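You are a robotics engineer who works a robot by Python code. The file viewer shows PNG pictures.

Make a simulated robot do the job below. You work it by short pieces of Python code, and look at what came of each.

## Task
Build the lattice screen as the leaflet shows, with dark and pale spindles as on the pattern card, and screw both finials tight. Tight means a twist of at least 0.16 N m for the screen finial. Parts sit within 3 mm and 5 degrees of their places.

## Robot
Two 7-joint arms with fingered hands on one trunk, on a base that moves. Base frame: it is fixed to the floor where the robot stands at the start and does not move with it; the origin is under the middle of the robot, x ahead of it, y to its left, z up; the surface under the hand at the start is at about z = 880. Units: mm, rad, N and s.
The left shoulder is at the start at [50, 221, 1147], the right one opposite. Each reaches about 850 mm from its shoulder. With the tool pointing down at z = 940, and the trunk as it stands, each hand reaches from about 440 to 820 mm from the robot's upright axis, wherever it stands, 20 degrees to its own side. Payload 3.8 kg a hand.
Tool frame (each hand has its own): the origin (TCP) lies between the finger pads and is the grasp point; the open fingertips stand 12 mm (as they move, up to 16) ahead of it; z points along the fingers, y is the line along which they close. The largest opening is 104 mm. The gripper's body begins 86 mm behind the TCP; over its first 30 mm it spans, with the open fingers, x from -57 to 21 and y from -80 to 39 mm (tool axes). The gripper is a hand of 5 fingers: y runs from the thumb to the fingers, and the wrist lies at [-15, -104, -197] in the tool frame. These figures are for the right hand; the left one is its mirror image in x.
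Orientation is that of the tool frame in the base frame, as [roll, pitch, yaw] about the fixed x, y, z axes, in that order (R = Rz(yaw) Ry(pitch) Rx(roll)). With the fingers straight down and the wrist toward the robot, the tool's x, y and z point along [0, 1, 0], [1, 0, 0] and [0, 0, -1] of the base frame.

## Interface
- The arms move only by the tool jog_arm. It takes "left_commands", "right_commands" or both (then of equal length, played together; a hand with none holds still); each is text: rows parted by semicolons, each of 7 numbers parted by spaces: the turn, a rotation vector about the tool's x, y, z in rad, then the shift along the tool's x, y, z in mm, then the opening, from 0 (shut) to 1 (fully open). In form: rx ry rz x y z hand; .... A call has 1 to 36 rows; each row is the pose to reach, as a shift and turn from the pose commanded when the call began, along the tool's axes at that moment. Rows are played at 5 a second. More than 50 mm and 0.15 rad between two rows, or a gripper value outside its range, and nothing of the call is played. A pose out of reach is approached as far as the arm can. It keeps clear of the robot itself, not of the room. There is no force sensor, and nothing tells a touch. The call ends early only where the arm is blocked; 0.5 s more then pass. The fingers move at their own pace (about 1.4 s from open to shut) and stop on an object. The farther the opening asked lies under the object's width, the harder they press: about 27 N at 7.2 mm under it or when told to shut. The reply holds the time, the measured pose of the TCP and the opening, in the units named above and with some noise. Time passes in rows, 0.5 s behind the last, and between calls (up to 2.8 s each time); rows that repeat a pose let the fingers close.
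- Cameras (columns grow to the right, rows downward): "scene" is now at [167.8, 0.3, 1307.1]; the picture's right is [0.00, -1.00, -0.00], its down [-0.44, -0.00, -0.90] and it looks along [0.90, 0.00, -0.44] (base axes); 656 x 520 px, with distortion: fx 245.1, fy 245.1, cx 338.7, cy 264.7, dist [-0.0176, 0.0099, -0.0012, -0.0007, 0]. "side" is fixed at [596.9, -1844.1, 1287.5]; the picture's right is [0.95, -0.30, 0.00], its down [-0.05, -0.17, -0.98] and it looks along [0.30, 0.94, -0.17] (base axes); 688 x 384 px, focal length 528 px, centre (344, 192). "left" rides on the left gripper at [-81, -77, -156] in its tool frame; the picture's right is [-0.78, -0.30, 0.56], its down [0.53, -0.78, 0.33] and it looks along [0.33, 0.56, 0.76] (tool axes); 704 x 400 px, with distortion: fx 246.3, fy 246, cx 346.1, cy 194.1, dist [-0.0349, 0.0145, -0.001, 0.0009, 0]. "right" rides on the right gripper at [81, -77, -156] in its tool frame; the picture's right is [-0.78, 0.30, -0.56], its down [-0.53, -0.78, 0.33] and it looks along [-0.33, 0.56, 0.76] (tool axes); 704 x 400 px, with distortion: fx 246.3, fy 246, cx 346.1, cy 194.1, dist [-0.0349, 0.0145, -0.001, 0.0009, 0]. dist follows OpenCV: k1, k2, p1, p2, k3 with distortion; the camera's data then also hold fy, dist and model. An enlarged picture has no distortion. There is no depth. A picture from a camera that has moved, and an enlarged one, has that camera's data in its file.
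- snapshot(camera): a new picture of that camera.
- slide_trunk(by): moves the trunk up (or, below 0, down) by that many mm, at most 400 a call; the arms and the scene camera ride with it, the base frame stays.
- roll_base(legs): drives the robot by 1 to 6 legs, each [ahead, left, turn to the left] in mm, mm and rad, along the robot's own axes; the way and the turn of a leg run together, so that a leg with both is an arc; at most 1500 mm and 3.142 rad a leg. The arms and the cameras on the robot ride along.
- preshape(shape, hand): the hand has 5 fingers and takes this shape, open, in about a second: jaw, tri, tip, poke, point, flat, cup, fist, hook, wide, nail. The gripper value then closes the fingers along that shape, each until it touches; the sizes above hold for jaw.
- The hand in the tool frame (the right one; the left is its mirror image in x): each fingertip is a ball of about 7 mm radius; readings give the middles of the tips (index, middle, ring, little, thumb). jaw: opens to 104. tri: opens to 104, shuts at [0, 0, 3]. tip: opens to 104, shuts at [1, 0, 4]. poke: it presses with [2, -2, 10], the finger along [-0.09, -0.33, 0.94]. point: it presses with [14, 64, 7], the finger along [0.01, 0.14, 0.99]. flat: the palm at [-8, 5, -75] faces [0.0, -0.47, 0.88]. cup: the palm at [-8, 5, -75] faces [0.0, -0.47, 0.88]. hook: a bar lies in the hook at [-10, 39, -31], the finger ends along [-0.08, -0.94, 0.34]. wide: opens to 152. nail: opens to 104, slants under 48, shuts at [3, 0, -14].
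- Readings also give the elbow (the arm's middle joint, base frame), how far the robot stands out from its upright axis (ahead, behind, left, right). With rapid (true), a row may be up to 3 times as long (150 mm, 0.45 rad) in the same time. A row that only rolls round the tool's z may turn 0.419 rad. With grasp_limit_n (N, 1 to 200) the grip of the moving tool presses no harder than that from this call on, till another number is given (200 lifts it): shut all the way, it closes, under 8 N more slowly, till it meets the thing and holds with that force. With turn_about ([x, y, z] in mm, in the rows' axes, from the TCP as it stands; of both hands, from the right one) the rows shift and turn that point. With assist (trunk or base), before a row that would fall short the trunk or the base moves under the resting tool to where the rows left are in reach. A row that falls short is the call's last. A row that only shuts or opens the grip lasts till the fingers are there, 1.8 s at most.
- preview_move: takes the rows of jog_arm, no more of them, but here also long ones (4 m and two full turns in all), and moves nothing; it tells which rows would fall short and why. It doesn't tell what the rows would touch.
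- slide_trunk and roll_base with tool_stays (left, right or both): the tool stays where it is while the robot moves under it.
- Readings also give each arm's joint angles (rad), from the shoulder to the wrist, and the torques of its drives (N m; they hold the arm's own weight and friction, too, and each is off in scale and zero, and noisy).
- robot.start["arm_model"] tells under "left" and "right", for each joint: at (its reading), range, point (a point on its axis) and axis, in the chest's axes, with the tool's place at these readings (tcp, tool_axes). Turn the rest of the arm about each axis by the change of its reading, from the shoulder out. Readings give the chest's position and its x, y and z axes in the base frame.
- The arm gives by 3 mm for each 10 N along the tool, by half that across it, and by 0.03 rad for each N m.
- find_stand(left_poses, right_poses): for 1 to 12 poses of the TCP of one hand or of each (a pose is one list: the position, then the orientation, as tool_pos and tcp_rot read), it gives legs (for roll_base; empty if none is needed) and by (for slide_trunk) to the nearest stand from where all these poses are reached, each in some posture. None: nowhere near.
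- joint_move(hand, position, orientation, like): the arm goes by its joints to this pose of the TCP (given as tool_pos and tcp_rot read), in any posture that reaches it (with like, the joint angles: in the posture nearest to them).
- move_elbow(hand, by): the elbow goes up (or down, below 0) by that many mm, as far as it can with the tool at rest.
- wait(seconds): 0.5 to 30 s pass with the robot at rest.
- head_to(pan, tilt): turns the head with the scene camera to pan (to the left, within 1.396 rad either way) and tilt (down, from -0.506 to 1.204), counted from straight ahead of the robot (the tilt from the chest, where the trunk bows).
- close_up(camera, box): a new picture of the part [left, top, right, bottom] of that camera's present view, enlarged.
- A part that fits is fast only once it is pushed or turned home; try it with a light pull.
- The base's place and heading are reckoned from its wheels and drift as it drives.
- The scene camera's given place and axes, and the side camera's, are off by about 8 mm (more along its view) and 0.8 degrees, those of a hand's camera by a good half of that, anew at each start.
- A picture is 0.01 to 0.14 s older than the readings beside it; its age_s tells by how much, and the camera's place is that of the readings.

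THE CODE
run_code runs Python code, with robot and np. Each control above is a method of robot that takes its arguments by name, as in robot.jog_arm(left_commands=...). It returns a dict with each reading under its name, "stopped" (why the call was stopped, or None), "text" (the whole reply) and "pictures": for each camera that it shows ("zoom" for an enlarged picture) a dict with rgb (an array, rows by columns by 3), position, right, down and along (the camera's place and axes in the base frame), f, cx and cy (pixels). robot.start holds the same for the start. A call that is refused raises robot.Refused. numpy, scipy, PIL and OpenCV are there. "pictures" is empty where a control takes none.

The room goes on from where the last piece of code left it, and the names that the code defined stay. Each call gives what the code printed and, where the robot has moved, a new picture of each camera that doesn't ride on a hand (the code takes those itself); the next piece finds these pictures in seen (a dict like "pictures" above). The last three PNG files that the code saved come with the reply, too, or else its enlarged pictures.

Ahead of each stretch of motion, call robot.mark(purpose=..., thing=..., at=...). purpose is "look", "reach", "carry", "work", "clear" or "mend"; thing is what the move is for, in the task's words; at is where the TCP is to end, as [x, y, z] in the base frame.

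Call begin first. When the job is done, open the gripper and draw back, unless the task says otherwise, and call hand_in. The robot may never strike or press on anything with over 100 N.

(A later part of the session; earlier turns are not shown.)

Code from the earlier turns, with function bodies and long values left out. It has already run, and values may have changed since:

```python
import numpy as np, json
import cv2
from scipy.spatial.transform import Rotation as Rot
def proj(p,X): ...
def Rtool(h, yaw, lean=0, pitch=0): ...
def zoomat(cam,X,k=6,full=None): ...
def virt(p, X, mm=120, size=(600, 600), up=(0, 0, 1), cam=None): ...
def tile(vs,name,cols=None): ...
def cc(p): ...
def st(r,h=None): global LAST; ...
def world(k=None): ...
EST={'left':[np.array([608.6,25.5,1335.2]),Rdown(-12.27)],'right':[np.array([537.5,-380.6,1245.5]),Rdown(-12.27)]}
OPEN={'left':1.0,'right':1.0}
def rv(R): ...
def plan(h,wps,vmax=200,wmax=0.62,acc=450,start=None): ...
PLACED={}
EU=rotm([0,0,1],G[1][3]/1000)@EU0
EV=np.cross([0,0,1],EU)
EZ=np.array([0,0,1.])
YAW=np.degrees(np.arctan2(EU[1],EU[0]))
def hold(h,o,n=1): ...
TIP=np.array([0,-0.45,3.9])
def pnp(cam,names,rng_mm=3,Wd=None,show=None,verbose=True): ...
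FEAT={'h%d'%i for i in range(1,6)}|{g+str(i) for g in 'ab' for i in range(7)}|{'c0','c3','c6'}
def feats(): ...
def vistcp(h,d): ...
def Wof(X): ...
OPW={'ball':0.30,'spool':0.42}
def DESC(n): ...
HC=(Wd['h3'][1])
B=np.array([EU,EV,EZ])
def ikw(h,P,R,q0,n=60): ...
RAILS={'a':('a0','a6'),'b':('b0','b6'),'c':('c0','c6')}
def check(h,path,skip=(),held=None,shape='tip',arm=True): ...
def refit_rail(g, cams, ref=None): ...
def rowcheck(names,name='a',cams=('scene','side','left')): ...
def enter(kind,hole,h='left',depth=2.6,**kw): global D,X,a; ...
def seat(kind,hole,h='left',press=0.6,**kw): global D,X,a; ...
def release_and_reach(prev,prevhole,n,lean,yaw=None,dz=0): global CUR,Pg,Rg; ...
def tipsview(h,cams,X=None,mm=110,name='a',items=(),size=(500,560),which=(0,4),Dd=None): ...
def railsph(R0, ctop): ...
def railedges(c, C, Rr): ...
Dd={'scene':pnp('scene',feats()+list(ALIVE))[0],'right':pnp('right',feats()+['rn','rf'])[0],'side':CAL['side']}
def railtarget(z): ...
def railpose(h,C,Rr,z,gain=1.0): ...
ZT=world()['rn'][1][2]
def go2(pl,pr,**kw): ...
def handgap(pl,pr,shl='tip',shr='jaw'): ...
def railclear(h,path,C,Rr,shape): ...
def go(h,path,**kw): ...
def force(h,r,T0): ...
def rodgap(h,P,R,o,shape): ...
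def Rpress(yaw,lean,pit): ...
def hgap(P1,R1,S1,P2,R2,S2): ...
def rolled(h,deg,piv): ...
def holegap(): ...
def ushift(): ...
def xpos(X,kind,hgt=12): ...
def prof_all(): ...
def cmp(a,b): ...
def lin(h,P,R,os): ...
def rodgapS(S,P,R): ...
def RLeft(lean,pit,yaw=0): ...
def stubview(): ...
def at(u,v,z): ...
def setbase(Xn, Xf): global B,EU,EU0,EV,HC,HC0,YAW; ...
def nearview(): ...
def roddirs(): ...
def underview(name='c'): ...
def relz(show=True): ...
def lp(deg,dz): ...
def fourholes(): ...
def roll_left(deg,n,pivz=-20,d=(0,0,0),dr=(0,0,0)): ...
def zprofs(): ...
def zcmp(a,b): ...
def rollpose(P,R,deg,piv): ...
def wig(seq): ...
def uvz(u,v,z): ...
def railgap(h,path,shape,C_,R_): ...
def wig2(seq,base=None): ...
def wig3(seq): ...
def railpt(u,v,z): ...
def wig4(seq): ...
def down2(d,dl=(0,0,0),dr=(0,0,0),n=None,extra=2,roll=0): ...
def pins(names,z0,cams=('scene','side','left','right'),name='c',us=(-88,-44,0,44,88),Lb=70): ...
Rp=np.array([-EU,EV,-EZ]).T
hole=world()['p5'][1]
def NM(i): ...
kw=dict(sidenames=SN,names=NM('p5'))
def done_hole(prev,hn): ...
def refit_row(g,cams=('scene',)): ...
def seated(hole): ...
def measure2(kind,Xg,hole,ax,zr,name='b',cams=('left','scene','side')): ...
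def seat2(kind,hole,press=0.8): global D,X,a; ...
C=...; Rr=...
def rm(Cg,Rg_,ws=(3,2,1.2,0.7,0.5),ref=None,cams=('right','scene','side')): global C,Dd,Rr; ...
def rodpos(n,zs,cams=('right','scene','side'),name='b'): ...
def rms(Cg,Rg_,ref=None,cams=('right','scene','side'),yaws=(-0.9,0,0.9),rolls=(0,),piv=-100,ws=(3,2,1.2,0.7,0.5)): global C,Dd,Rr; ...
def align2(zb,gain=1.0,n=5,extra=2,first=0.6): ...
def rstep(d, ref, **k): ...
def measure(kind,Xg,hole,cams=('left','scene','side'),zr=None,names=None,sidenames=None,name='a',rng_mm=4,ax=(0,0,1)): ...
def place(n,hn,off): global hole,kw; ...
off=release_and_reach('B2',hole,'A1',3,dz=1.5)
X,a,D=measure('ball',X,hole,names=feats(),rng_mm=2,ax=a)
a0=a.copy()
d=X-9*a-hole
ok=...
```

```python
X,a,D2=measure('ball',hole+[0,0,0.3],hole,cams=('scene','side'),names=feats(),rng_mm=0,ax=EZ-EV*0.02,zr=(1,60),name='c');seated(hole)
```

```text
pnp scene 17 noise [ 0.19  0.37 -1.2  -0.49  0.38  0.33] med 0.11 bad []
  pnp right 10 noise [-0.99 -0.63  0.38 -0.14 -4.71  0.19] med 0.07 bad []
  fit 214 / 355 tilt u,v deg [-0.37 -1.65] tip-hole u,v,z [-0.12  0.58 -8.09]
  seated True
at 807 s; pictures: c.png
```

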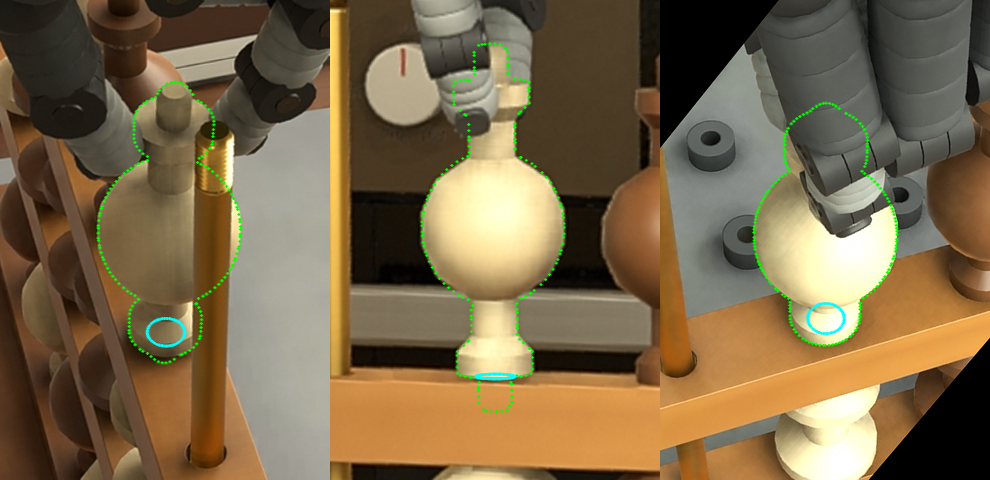

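```python
done_hole('A1','q1');PLACED['A1']=Wof(hole);USER=False
refit_rail('c',('scene',),ref=[f for f in feats() if f[0]!='c'])
Wd=world();ec=Wd['c6'][1]-Wd['c0'][1];ec/=np.linalg.norm(ec);Rc=np.c_[ec,np.cross(EZ,ec),EZ];Cc=(Wd['c6'][1]+Wd['c0'][1])/2
RLc=Rtool('left',np.degrees(np.arctan2(ec[1],ec[0]))-90,5);print(RLc.T@ec)
PLc=Cc+Rc@[30,-1,-10.5]-RLc@TIP
EST['left'][0]=EST['left'][0]+np.array([1.2,1.0,0.5])
P=EST['left'][0].copy();o=OPW['ball'];pre=hold('left',o,1);OPEN['left']=o
path=plan('left',[dict(P=P+[0,0,40],v=110,r=10),dict(P=P+EV*115+[0,0,44],r=50,o=0.5),dict(P=PLc+EZ*85,R=RLc,o=0.7)],wmax=0.68);c=check('left',path)
if c>1.5:
    robot.mark(purpose='clear',thing=DESC('A1'),at=[float(x) for x in P]);go('left',pre)
    robot.mark(purpose='reach',thing='top rail',at=[float(x) for x in PLc]);go('left',path)
    r=robot.preshape(shape='jaw',hand='left');st(r,'left');OPEN['left']=1.0
    d,_=pnp('left',feats());Pv,Rv=vistcp('left',d);print(Pv-EST['left'][0]);EST['left'][0]=EST['left'][0]+0.7*(Pv-EST['left'][0])
    rowcheck(['A1','B2','B1','B4','B3'],cams=('scene','side','right'),name='b')
```

```text
pnp scene 15 noise [ 0.04  0.19 -0.82 -1.14  0.55  0.4 ] med 0.11 bad []
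rail c 3 [-0.25  0.04  0.29] 0.07916431335402052
[ 1.   -0.    0.09]
  clear [('A1', (3.7, 0, 10)), ('B2', (19.1, 0, 36)), ('rn', (27.1, 2, 0))] joint margin 0.66 ikerr 0.0 rows 20
t=809.0 stopped=None
 left: pos [552.1, -169.8, 1151.1] rot [3.142, -0.054, -0.195] w 28.9 q [1.534, 0.396, -1.272, 1.581, 1.705, -1.222, -0.412] elbow [488.0, 235.5, 1262.0]
  rows 1 meas-est [1.84 1.09 2.7 ] [ 0.08 -1.69  3.03] tips [0.5, 22.9, 4.9] [0.3, -22.9, 3.5]
t=813.5 stopped=None
 left: pos [761.6, 101.6, 990.0] rot [-3.141, -0.083, 1.359] w 72.6 q [1.306, 0.855, -1.417, 1.573, 0.853, -1.084, 0.836] elbow [441.3, 364.7, 1215.9]
  rows 20 meas-est [ 3.38 -0.07  2.01] [-4.05  1.47 -0.98] tips [0.2, 43.1, 4.0] [0.2, -43.8, 3.4]
t=814.4 stopped=None
 left: pos [761.6, 101.4, 990.2] rot [-3.141, -0.083, 1.357] w 95.4 q [1.307, 0.855, -1.417, 1.574, 0.853, -1.084, 0.836] elbow [441.1, 364.7, 1215.3]
  pnp left 8 noise [ 0.71  0.86 -0.82 -1.36  0.93  0.62] med 0.15 bad []
[ 0.89 -0.69  1.12]
  pnp scene 18 noise [ 0.02  0.22 -0.94 -1.01  0.51  0.55] med 0.09 bad []
  pnp right 17 noise [-1.08 -0.85 -0.28 -0.59 -4.2   0.06] med 0.11 bad []
A1 208 412 foot [ 0.12  0.52 -0.18] top u,v [-0.17  0.39]
B2 184 358 foot [ 0.38  0.1  -0.4 ] top u,v [-0.27 -0.4 ]
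B1 178 310 foot [ 0.34  0.43 -0.6 ] top u,v [0.64 0.2 ]
B4 181 336 foot [ 0.84  0.12 -0.57] top u,v [0.64 0.06]
B3 162 297 foot [ 1.11  0.07 -0.47] top u,v [ 0.82 -0.32]
at 855 s; pictures: scene, side, b.png
```

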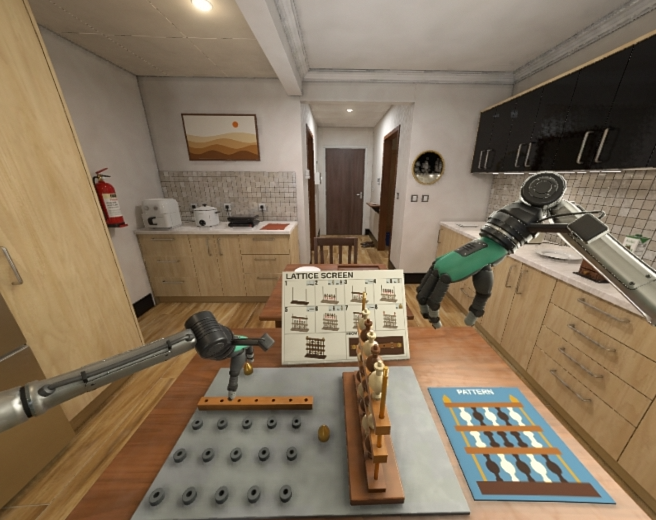

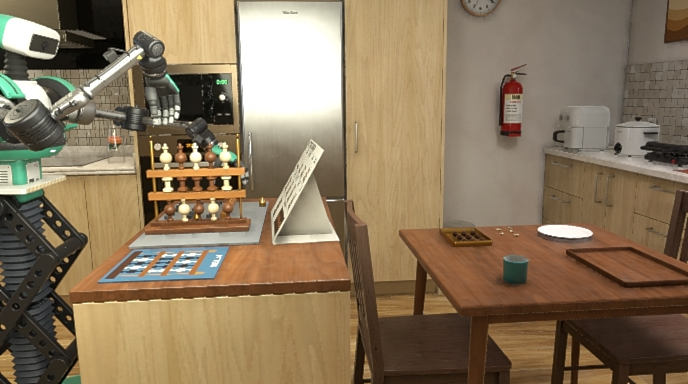

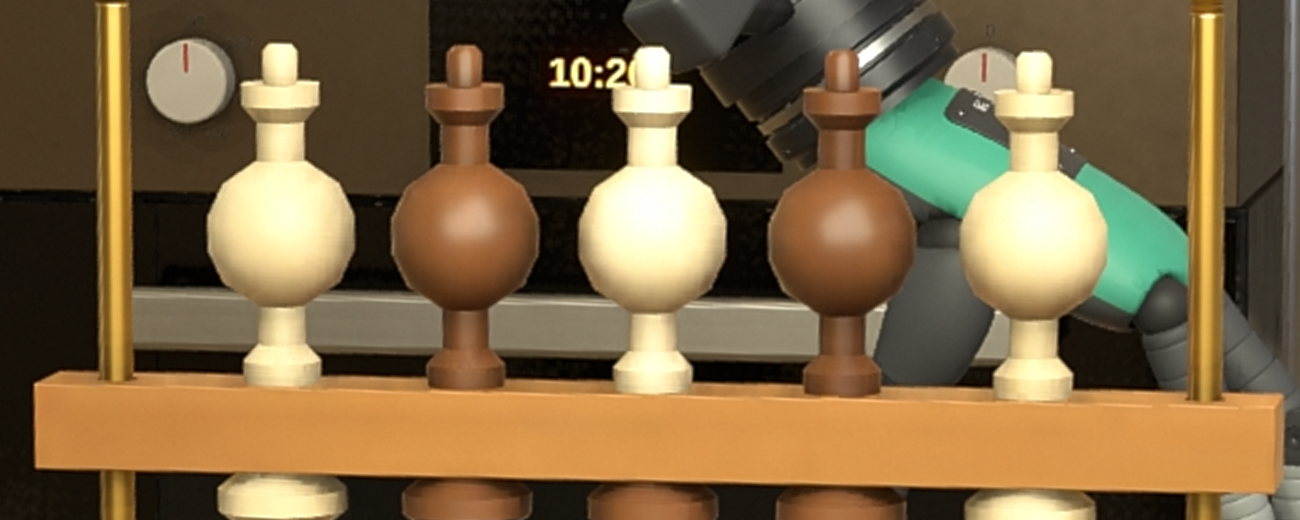

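```python
path=plan('left',[dict(P=PLc+EZ*40,R=RLc,o=0.45,r=15,v=110),dict(P=PLc,o=0.37,v=70)])
RC_=RAILS.pop('c');c=check('left',path,shape='jaw');railclear('left',path,Cc,Rc,'jaw')
if c>0.5:
    r=go('left',path+[path[-1]]*2)
    d,_=pnp('left',feats());Pv,Rv=vistcp('left',d);T=np.array(LAST['left_fingertips'])
    print('vis-est',Pv-EST['left'][0],'tips in rail',[Rc.T@(Pv+Rv@t_-Cc) for t_ in T]);tipsview('left',['left','scene'],Dd={'left':d})
```

```text
clear [] joint margin 0.92 ikerr 0.0 rows 6
  boxes {'mat': (1.9, 5, 0)}
  rail clearance left 5.3
t=858.6 stopped=None
 left: pos [758.9, 100.5, 902.8] rot [-3.141, -0.083, 1.357] w 38.9 q [1.164, 0.798, -1.449, 1.47, 0.721, -0.941, 0.901] elbow [437.8, 355.2, 1183.8]
  rows 8 meas-est [ 0.68 -1.17 -0.19] [-4.05  1.48 -2.98] tips [-6.0, 26.6, 4.7] [0.4, -28.6, 2.8]
  pnp left 7 noise [ 0.88  0.46 -1.14 -0.7   1.08  0.23] med 0.11 bad []
vis-est [-1.88 -0.3   0.13] tips in rail [array([ 23.27, -26.23, -11.74]), array([ 40.23, -26.6 ,  -9.28]), array([ 55.3 , -27.07,  -4.65]), array([ 69.63, -28.27,   9.24]), array([29.71, 28.94, -9.15])]
at 859 s; pictures: scene, side, a.png
```

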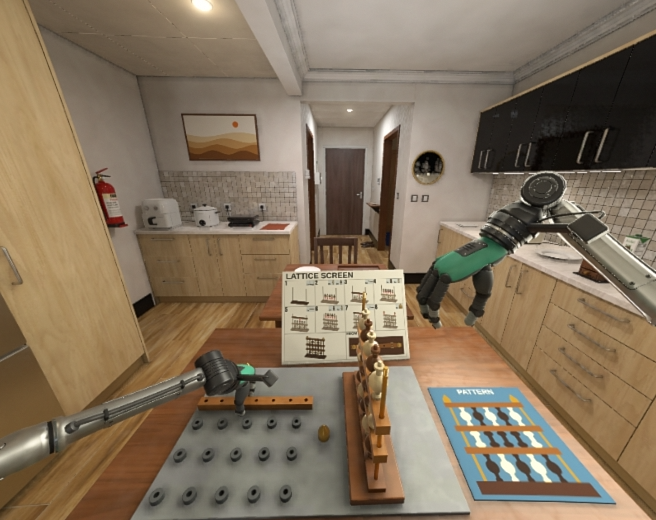

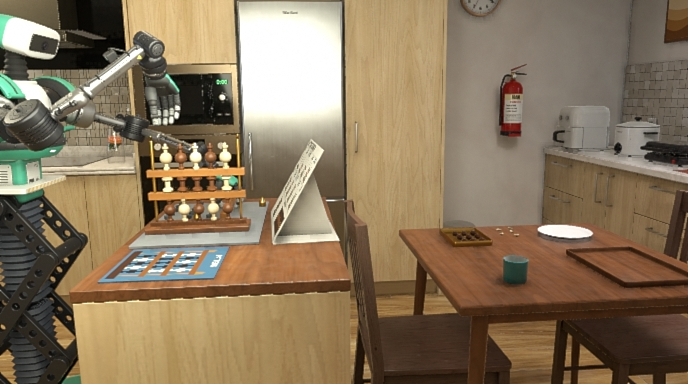

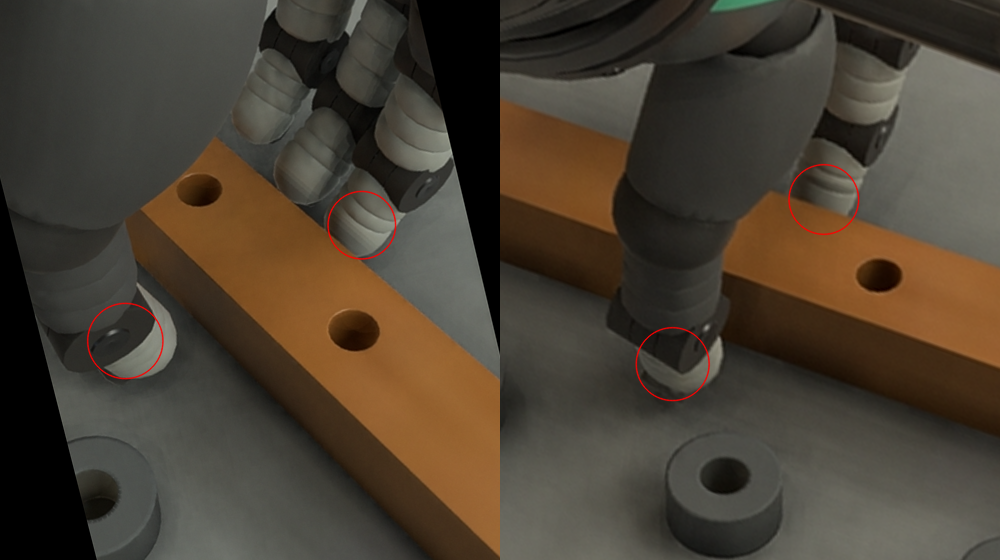

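```python
Pl,Rl_=EST['left'];Pl=EST['left'][0]=Pl+np.array([-1.2,0,0]);[FEAT.discard(k) for k in('c0','c3','c6')]
pre=[(Pl,Rl_,o) for o in(0.28,0.2,0.1,0.1)];OPEN['left']=0.1
RLt=Rtool('left',YAW-90,5);Ph=uvz(30,62,1213)
Rm=Rot.from_rotvec(rv(RLt@Rl_.T)*0.8).as_matrix()@Rl_
path=plan('left',[dict(P=Pl+EZ*30,v=50,r=12),dict(P=uvz(35,190,1160),R=Rm,r=60),dict(P=Ph,R=RLt)],vmax=170,wmax=0.55,acc=380)
held=railsph(Rl_.T@Rc,Rl_.T@(Cc-Pl));c=check('left',path[2:],shape='jaw',held=held)
if c>10:
    robot.mark(purpose='carry',thing='top rail',at=[float(x) for x in uvz(30,0,1163)])
    r=go('left',pre+path+[path[-1]]*2,grasp_limit_n=200);print(r['left_fingertips'])
    P,R=EST['left'];Cg=P+R@(Rl_.T@(Cc-Pl));Rg_=R@Rl_.T@Rc
    z=zoomat('side',Cg,k=5);v=virt(z,Cg,150,(1300,600),cam=cc(z));im=v['rgb'].copy()
    for q in proj(v,railedges(v,Cg,Rg_)[0]@Rg_.T+Cg): cv2.circle(im,(int(q[0]),int(q[1])),1,(0,255,0),-1)
    tile([im],'b')
    rms(Cg,Rg_,cams=('left','right','scene','side'),yaws=(-3,-1.5,0,1.5,3),piv=30,ws=(6,4,2,1.2,0.7,0.5))
```

```text
clear [] joint margin 0.55 ikerr 0.0 rows 20
t=864.9 stopped=None
 left: pos [681.7, -131.1, 1212.8] rot [3.14, -0.093, -0.192] w 19.3 q [1.688, 0.272, -1.225, 0.993, 1.848, -1.41, -0.829] elbow [486.2, 200.6, 1302.9]
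  rows 28 meas-est [ 0.54  1.   -0.2 ] [-2.67 -5.32  5.87] tips [-5.5, 17.3, 3.4] [-0.1, -14.7, 2.5]
[[-5.5, 17.3, 3.4], [11.4, 17.4, 2.6], [27.4, 16.6, 1.5], [42.5, 15.2, -11.8], [-0.1, -14.7, 2.5]]
  pnp left 5 noise [ 0.09  0.23 -0.04 -1.14  0.06  0.18] med 0.1 bad []
  pnp right 14 noise [-1.03 -0.75 -0.27 -0.81 -4.4   0.28] med 0.14 bad []
  pnp scene 15 noise [ 0.01  0.23 -0.86 -1.08  0.67  0.37] med 0.11 bad []
  rail 1072 / 1732 near hole-rod [ 1.98 49.7  10.81] far [ 1.46 67.93 20.44] roll deg 0.99
   left tips in rail [array([ 22.4 , -15.75,  -9.95]), array([29.86, 15.84, -9.4 ])]
   right tips in rail [array([ -90.63, -143.51,   10.54]), array([ -89.1 , -200.56,   12.37])]
at 865 s; pictures: scene, side, b.png, a.png
```

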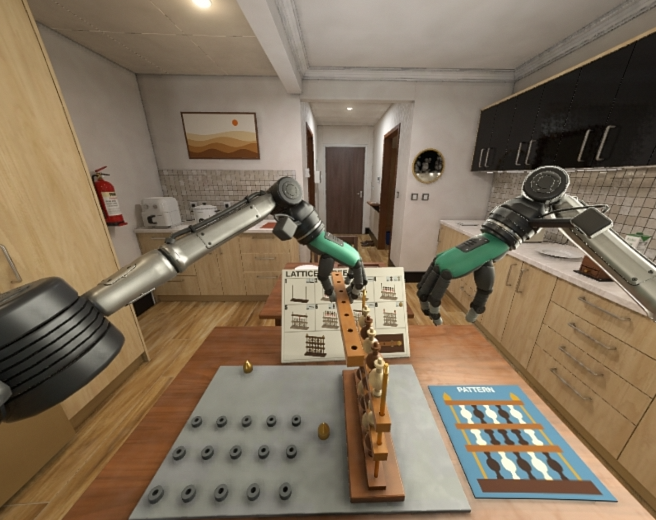

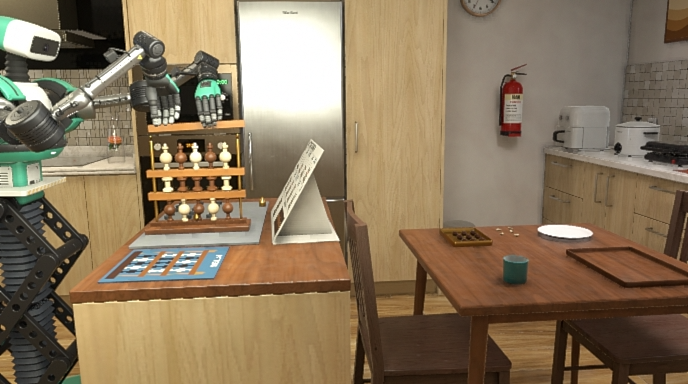

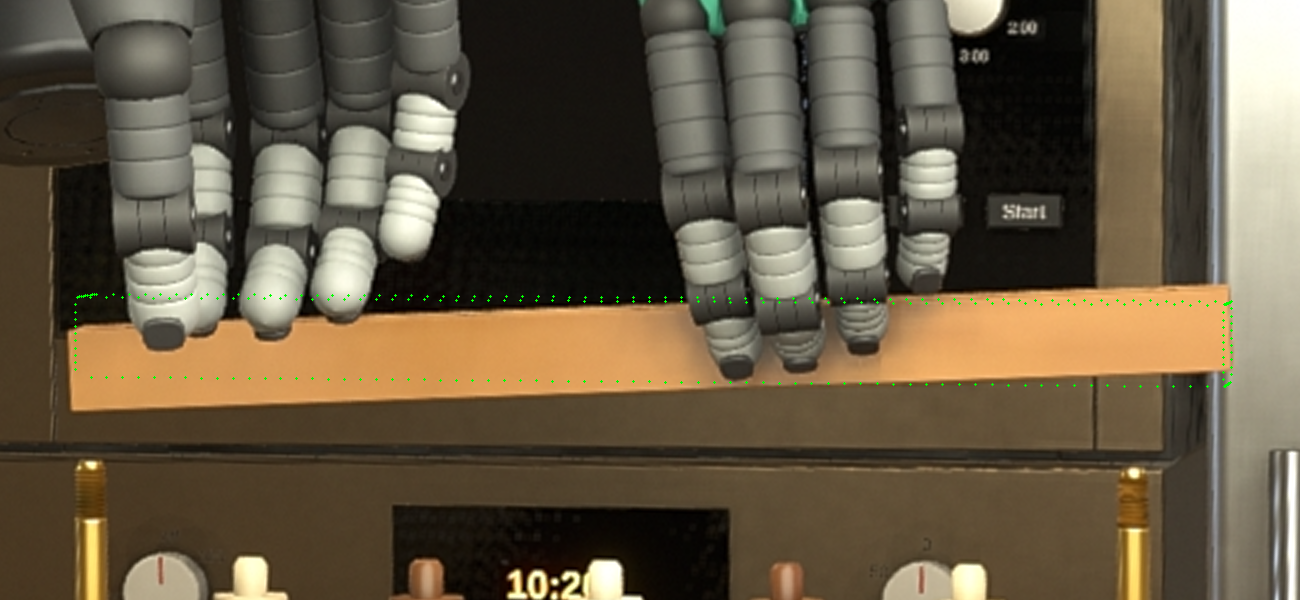

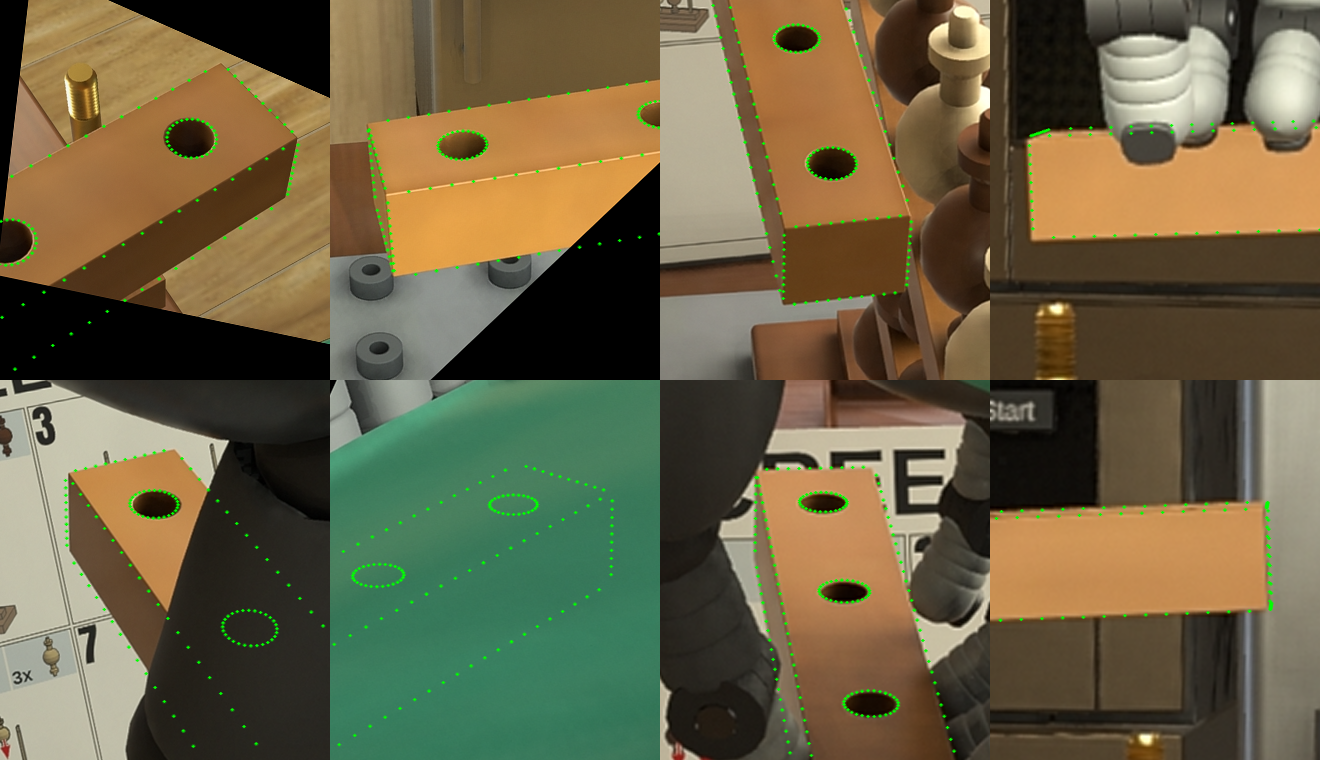

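```python
Pt,Rt=railpose('left',C,Rr,ZT+34);Pl,Rl_=EST['left'];print(Pt-Pl,np.degrees(rv(Rt@Rl_.T)))
pl=plan('left',[dict(P=Pl+(Pt-Pl)*[0.3,0.3,0.0]+EZ*1,R=Rt,r=12),dict(P=Pt,R=Rt)],vmax=80,wmax=0.25,acc=250)
EST['right'][0]=vistcp('right',Dd['right'])[0]
pr=plan('right',[dict(P=uvz(-85,-60,1247),R=Rp,r=25),dict(P=uvz(-85,0,1245),R=Rp,o=0.42)],vmax=110)
print(len(pr),len(pl));g=handgap(pl,pr,'jaw','jaw');g2=handgap([pl[-1]],[(uvz(-85,0,1208),Rp,0.42)],'jaw','jaw');print(ikw('left',Pt,Rt,np.array(LAST['left_joint angles']))[:3],ikw('right',pr[-1][0],Rp,np.array(LAST['right_joint angles']))[:3])
if min(g,g2)>8:
    r=go2(pl+[pl[-1]],pr+[pr[-1]]*2)
    Ct,Rt_=railtarget(ZT+34);rms(Ct,Rt_,cams=('left','right','scene','side'),yaws=(-1,0,1),piv=30,ws=(5,3,2,1.2,0.7,0.5))
```

```text
[-12.95 -59.25  -2.74] [-0.63  2.29 -4.1 ]
7 7
  hand gap (29.1, 6, (np.int64(53), np.int64(49)))
  hand gap (29.6, 0, (np.int64(51), np.int64(61)))
(array([ 1.68,  0.01, -1.11,  0.69,  1.77, -1.48, -0.93]), 0.0, 0.41) (array([ 1.65,  0.69, -1.12,  1.56,  2.  , -1.53, -0.62]), 0.0, 0.48)
t=866.8 stopped=None
 left: pos [671.3, -189.4, 1212.3] rot [3.119, -0.052, -0.269] w 19.6 q [1.712, 0.03, -1.197, 0.688, 1.861, -1.457, -0.948] elbow [477.9, 131.6, 1310.1]
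 right: pos [558.1, -169.5, 1244.4] rot [-3.141, -0.001, 2.939] w 42.9 q [1.407, 0.539, -0.757, 1.553, 1.751, -1.737, -0.546] elbow [327.4, -405.8, 1240.1]
   left meas-est [3.09 1.96 2.04] [-2.85 -0.28 -0.86] torques [20.02, 0.37, 5.77, 2.44, 0.77, 0.68, 0.06]
   right meas-est [ 1.89  0.77 -0.6 ] [-0.38  1.1  -4.58] torques [18.71, 1.01, 8.91, 3.06, 0.38, 0.75, -0.21]
  pnp left 3 noise [ 0.39 -0.35  0.03  0.91  0.88 -1.07] med 0.06 bad []
  pnp right 13 noise [-0.92 -1.91  0.25  0.36 -4.53  0.76] med 0.17 bad []
  pnp scene 15 noise [-0.15  0.31 -0.79 -1.05  0.44  0.39] med 0.11 bad []
  rail 999 / 1443 near hole-rod [ 1.14  3.53 15.95] far [ 1.44  1.02 15.73] roll deg 0.0
   left tips in rail [array([ 22.19, -15.32,  -9.91]), array([29.53, 16.3 , -9.48])]
   right tips in rail [array([-91.81,  25.78,  21.31]), array([-85.66, -30.98,  22.31])]
at 867 s; pictures: scene, side, a.png
```

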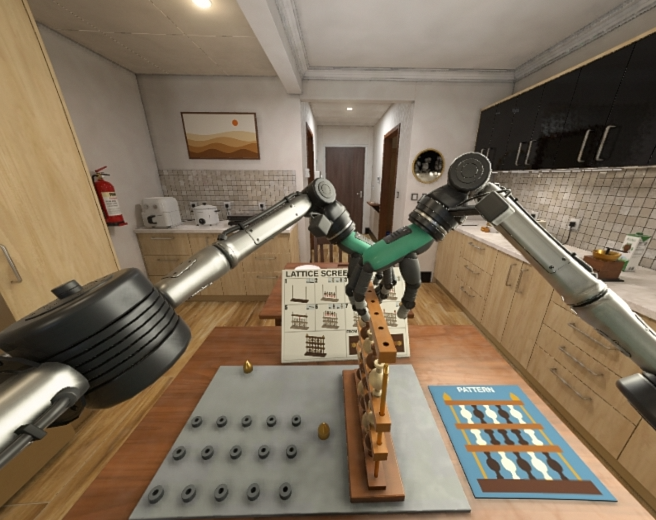

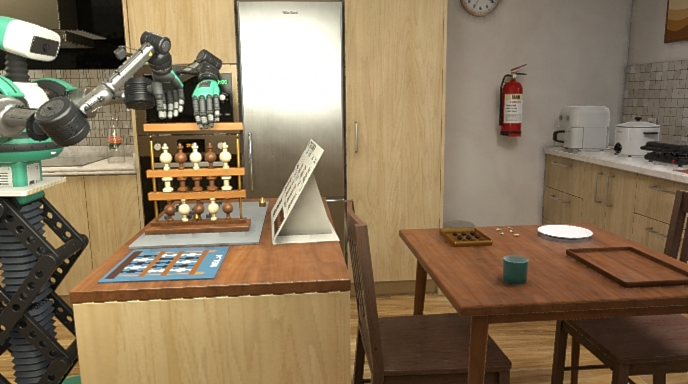

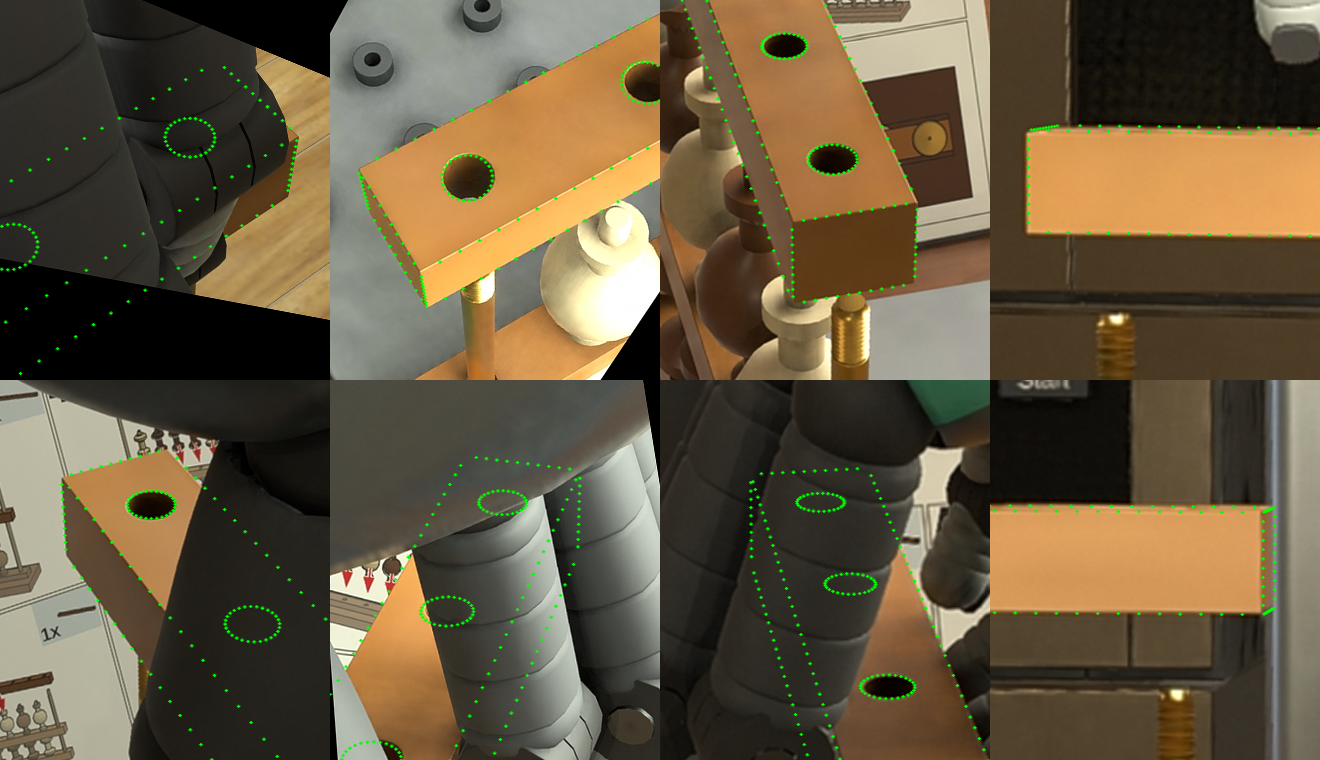

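```python
Pl,Rl_=EST['left'];Pr,Rr_=EST['right']
pr=plan('right',[dict(P=Pr-EZ*32-EV*2.2-EU*0.5,o=0.38)],vmax=70);pr+=[(pr[-1][0],Rr_,o) for o in(0.28,0.2,0.1,0.1,0.1)]
pl=[(Pl+(-EV*1.6-EU*1.0)*min(1,(i+1)/3),Rl_,0.1) for i in range(len(pr))]
r=go2(pl,pr);FREE_T=np.array(r['right_joint torques']);LT0=np.array(r['left_joint torques']);print(r['right_fingertips'],r['left_fingertips'])
rms(C-EV*2-EU,Rr,cams=('left','right','scene','side'),yaws=(-1.2,0,1.2),piv=30,ws=(4,3,2,1.2,0.7,0.5))
Xn=rodpos('rn',(1150,1115),name='b');Xf=rodpos('rf',(1150,1115),cams=('right','left','scene','side'),name='c')
```

```text
t=869.6 stopped=None
 left: pos [668.0, -190.1, 1211.8] rot [3.119, -0.052, -0.267] w 19.2 q [1.712, 0.031, -1.197, 0.695, 1.859, -1.454, -0.939] elbow [476.9, 133.7, 1313.0]
 right: pos [556.8, -171.6, 1213.7] rot [3.14, -0.002, 2.943] w 21.6 q [1.328, 0.578, -0.761, 1.611, 1.731, -1.696, -0.571] elbow [319.6, -413.7, 1220.3]
   left meas-est [1.08 2.63 1.54] [-2.85 -0.28  1.14] torques [19.77, 0.75, 5.52, 1.54, 0.49, 0.29, -0.1]
   right meas-est [1.51 0.73 0.7 ] [ 1.96  1.65 -0.59] torques [19.81, 0.98, 8.88, 2.31, 0.22, 0.36, -0.21]
[[4.6, 18.7, 2.5], [-10.9, 18.9, 3.8], [-27.7, 19.2, -0.3], [-42.0, 17.1, -12.0], [0.5, -13.2, 1.4]] [[-5.9, 18.2, 3.8], [10.6, 17.1, 3.3], [27.8, 16.0, 0.5], [42.5, 15.2, -11.8], [-0.1, -14.7, 2.5]]
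  pnp left 3 noise [ 0.18 -0.42  0.46  1.3  -0.54 -1.17] med 0.06 bad []
  pnp right 13 noise [-0.84 -1.64  0.2   0.66 -3.59  0.54] med 0.14 bad []
  pnp scene 15 noise [-0.05  0.26 -0.89 -1.1   0.58  0.4 ] med 0.11 bad []
  rail 821 / 1290 near hole-rod [ 0.06 -0.04 16.58] far [ 0.36  0.82 15.82] roll deg -0.45
   left tips in rail [array([ 22.29, -16.49, -10.77]), array([30.41, 15.92, -9.74])]
   right tips in rail [array([-90.74,  16.56,  -8.44]), array([-86.76, -15.36,  -7.55])]
   rn right 1150 46 49 n [-0.88  0.47] -0.14 True
   rn right 1115 44 44 n [-0.88  0.47] -0.13 True
   rn scene 1150 75 75 n [0.27 0.96] 0.03 True
   rn scene 1115 74 74 n [0.27 0.96] 0.12 True
   rn side 1150 65 75 n [-0.97 -0.25] -0.14 True
   rn side 1115 74 74 n [-0.97 -0.25] -0.24 True
rn shift u,v [0.18 0.03]
   rf right 1150 5 16 n [-0.24  0.97] -1.47 False
   rf right 1115 45 55 n [-0.24  0.97] 0.22 True
   rf left 1150 27 36 n [0.44 0.9 ] 1.01 False
   rf left 1115 55 58 n [0.44 0.9 ] 0.92 True
   rf scene 1150 5 30 n [0.15 0.99] 2.49 False
   rf scene 1115 0 0 n [0.15 0.99] 0.0 False
   rf side 1150 37 74 n [-1.  -0.1] -0.13 False
   rf side 1115 53 74 n [-1.  -0.1] 0.11 False
rf shift u,v [1.04 0.5 ]
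at 870 s; pictures: scene, side, a.png, b.png, c.png
```

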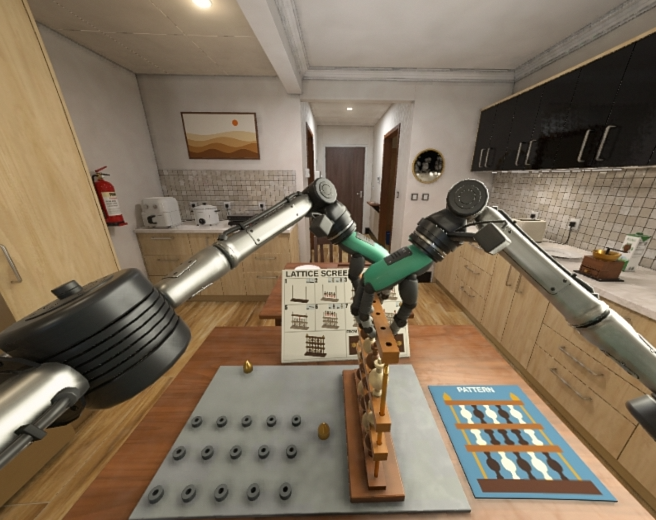

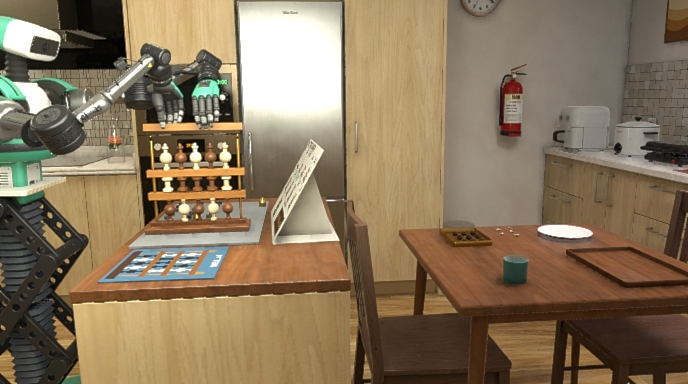

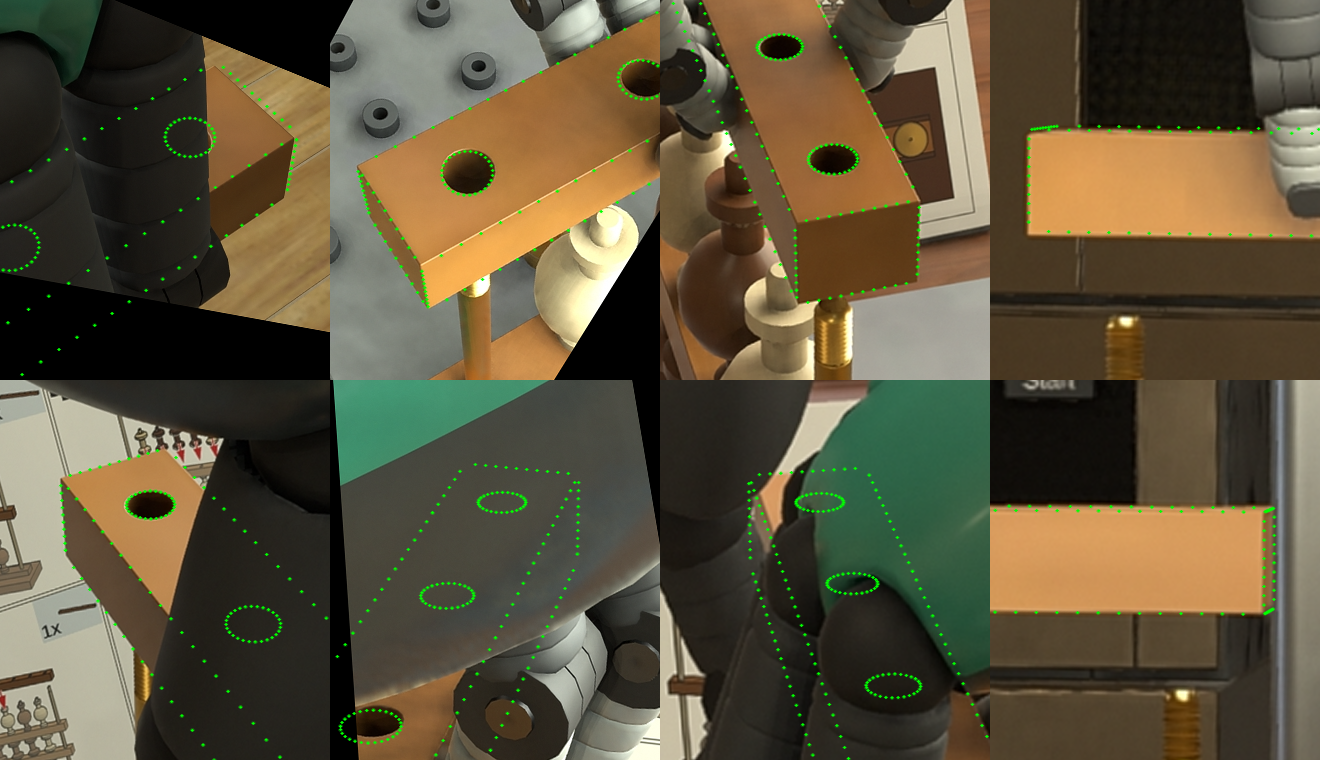

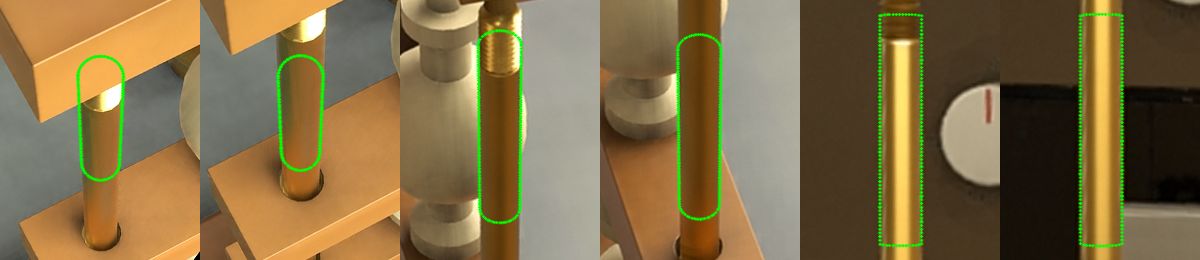

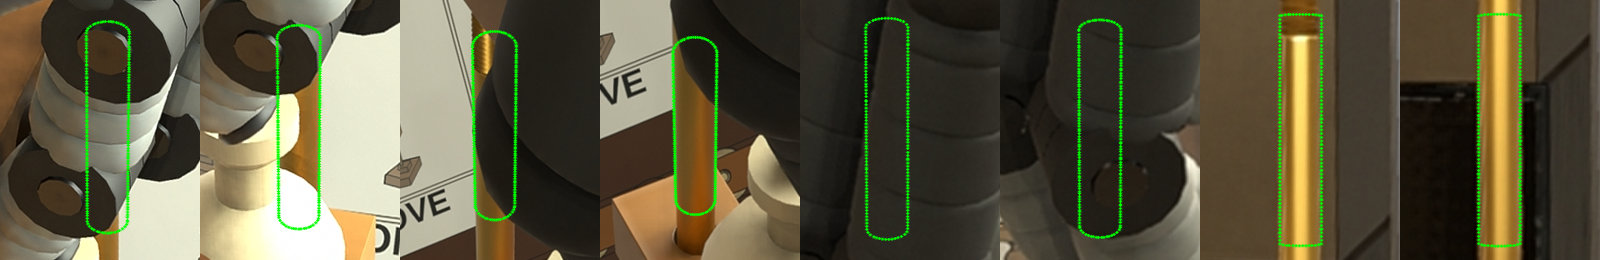

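```python
def rstep(d,ref,**k):
    Wd=world();e=[B@(C+Rr@np.array([128*s,0,-10])-Wd[n][1]) for s,n in((-1,'rn'),(1,'rf'))];e[1][1]-=0.3;out=[];zc=(e[0][2]+e[1][2])/2
    for h in('left','right'):
        u=(EST[h][0]-C)@EU;f=(u+128)/256;x=e[0]*(1-f)+e[1]*f;out.append((-0.5*x[0],-0.6*x[1],-0.6*(x[2]-zc)))
    z0=C[2];r=down2(d,dl=out[0],dr=out[1],**k);rms(C-EZ*d,B.T,yaws=(0,),piv=-50,ref=ref,ws=(5,3,2,1.2,0.7,0.5),cams=('left','right','scene','side'))
    return abs(Rr[2,0]*256),z0-C[2]-d
t_,lag=rstep(21,HC[2]+230,n=6,extra=2);print(t_,lag)
if t_<4.5 and abs(lag)<2:
    t_,lag=rstep(C[2]-20-HC[2]-230-13,HC[2]+230,n=4,extra=1);print(t_,lag)
```

```text
t=871.3 stopped=None
 left: pos [668.6, -192.4, 1193.3] rot [3.117, -0.056, -0.268] w 19.2 q [1.674, 0.045, -1.199, 0.733, 1.843, -1.426, -0.941] elbow [481.1, 137.9, 1296.8]
 right: pos [555.9, -172.0, 1192.0] rot [3.14, 0.0, 2.941] w 21.4 q [1.297, 0.606, -0.789, 1.639, 1.726, -1.651, -0.59] elbow [310.0, -420.0, 1207.4]
   left meas-est [1.86 0.53 3.99] [-5.83 -3.61  0.03] torques [16.98, 1.39, 4.3, 1.3, -0.05, 0.44, -0.1]
   right meas-est [0.7  0.39 0.15] [ 1.56 -0.32 -2.58] torques [19.21, 0.78, 10.06, 2.8, 0.52, 0.55, -0.15]
right F u,v,z -1.1 0.2 0.8
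left F u,v,z 1.4 0.0 -4.7
  pnp left 2 noise [ 0.46 -0.98  0.3   2.39  0.49 -2.09] med 0.03 bad []
  pnp right 13 noise [-0.49 -1.58  0.22 -0.27 -3.34  0.12] med 0.13 bad []
  pnp scene 15 noise [-0.08  0.19 -0.83 -1.22  0.55  0.35] med 0.12 bad []
  rail 814 / 1296 near hole-rod [ 1.45  0.04 25.93] far [ 1.66 -1.27 32.77] roll deg -0.54
   left tips in rail [array([ 21.58, -16.66, -11.01]), array([29.7 , 15.91, -9.67])]
   right tips in rail [array([-91.24,  16.26,  -8.03]), array([-86.97, -15.63,  -7.35])]
6.836741155640067 -1.5406735273916183
at 871 s; pictures: scene, side, a.png
```

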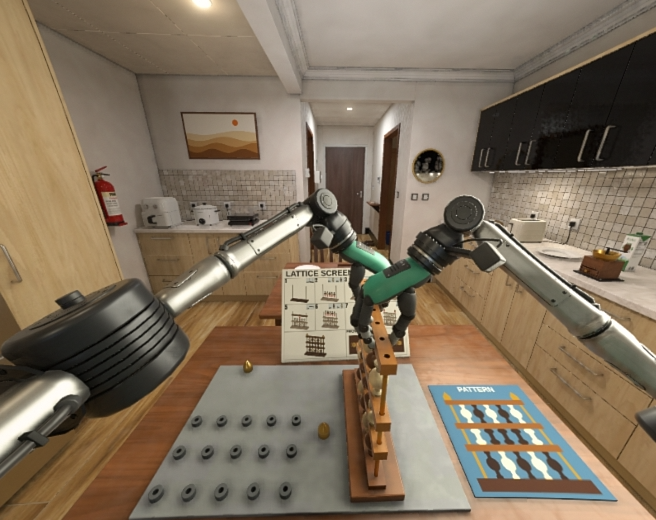

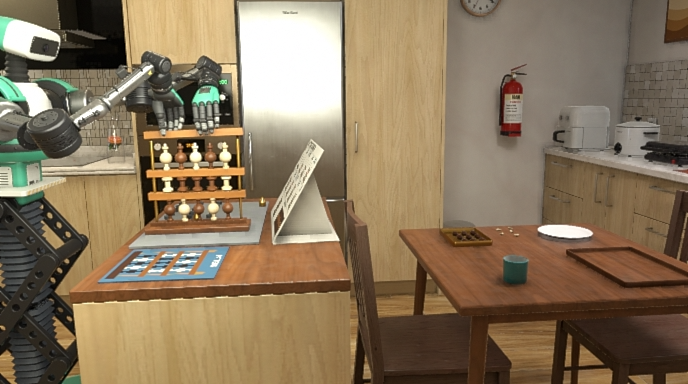

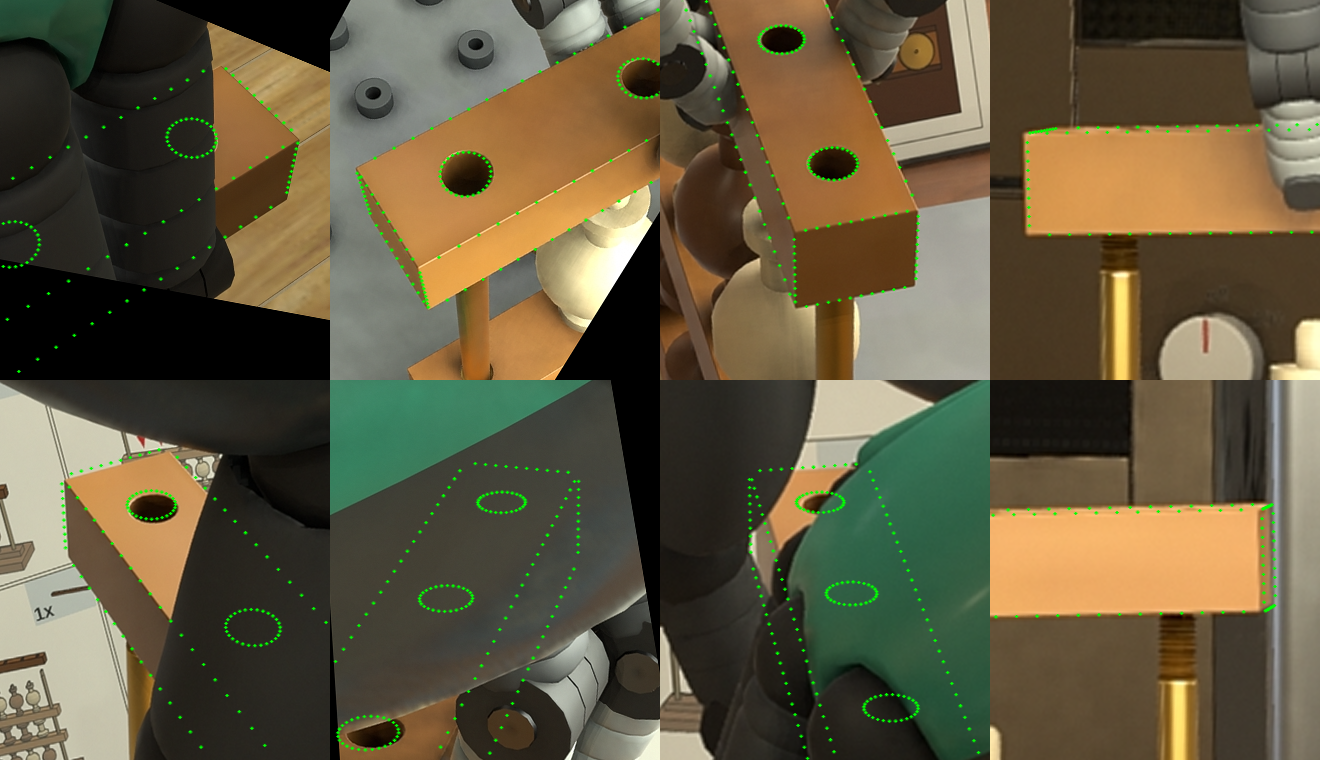

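```python
Pl,Rl_=EST['left'];Pr,Rr_=EST['right']
sl=-EU*1.3+EV*1.2;sr=-EU*1.3+EV*0.2
pl=[(Pl+EZ*z+sl*f,Rl_,0.1) for z,f in((2.5,0.2),(4,0.8),(4,1),(2,1),(-1,1),(-2.5,1),(-2.5,1),(-2.5,1))]
pr=[(Pr+EZ*z+sr*f,Rr_,0.1) for z,f in((1,0.2),(2,0.8),(2,1),(1.5,1),(1,1),(0,1),(0,1),(0,1))]
r=go2(pl,pr);force('right',r,FREE_T);force('left',r,LT0)
rms(C-EZ*3.5-EU,B.T,yaws=(0,),piv=-50,ref=HC[2]+230,ws=(5,3,2,1.2,0.7,0.5),cams=('left','right','scene','side'))
```

```text
t=873.2 stopped=None
 left: pos [667.8, -190.5, 1188.0] rot [3.12, -0.052, -0.267] w 19.2 q [1.662, 0.058, -1.199, 0.756, 1.836, -1.422, -0.929] elbow [481.2, 140.7, 1295.8]
 right: pos [555.8, -171.1, 1192.9] rot [3.141, -0.003, 2.943] w 21.4 q [1.297, 0.606, -0.787, 1.641, 1.73, -1.653, -0.586] elbow [310.0, -420.0, 1207.4]
   left meas-est [2.1  0.99 1.19] [-1.88 -0.54  1.19] torques [19.55, -0.16, 5.7, 2.13, 0.62, 0.38, -0.06]
   right meas-est [1.83 0.84 1.05] [ 1.17  2.82 -0.58] torques [19.73, 0.94, 10.22, 2.79, 0.14, 0.65, -0.21]
right F u,v,z -0.2 0.0 1.5
left F u,v,z -0.6 -1.4 -0.2
  pnp left 2 noise [ 0.52 -0.34  0.3   0.79  0.28 -1.52] med 0.08 bad []
  pnp right 13 noise [-1.4  -0.9  -0.71  0.81 -5.42  0.18] med 0.12 bad []
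  pnp scene 15 noise [-0.04  0.2  -0.85 -1.18  0.55  0.41] med 0.12 bad []
  rail 887 / 1284 near hole-rod [-0.37 -0.28 29.07] far [-0.15 -0.69 22.48] roll deg -0.4
   left tips in rail [array([ 21.52, -17.34, -10.18]), array([30.39, 16.93, -9.33])]
   right tips in rail [array([-91.88,  14.52,  -8.61]), array([-86.66, -15.48,  -7.25])]
at 873 s; pictures: scene, side, a.png
```

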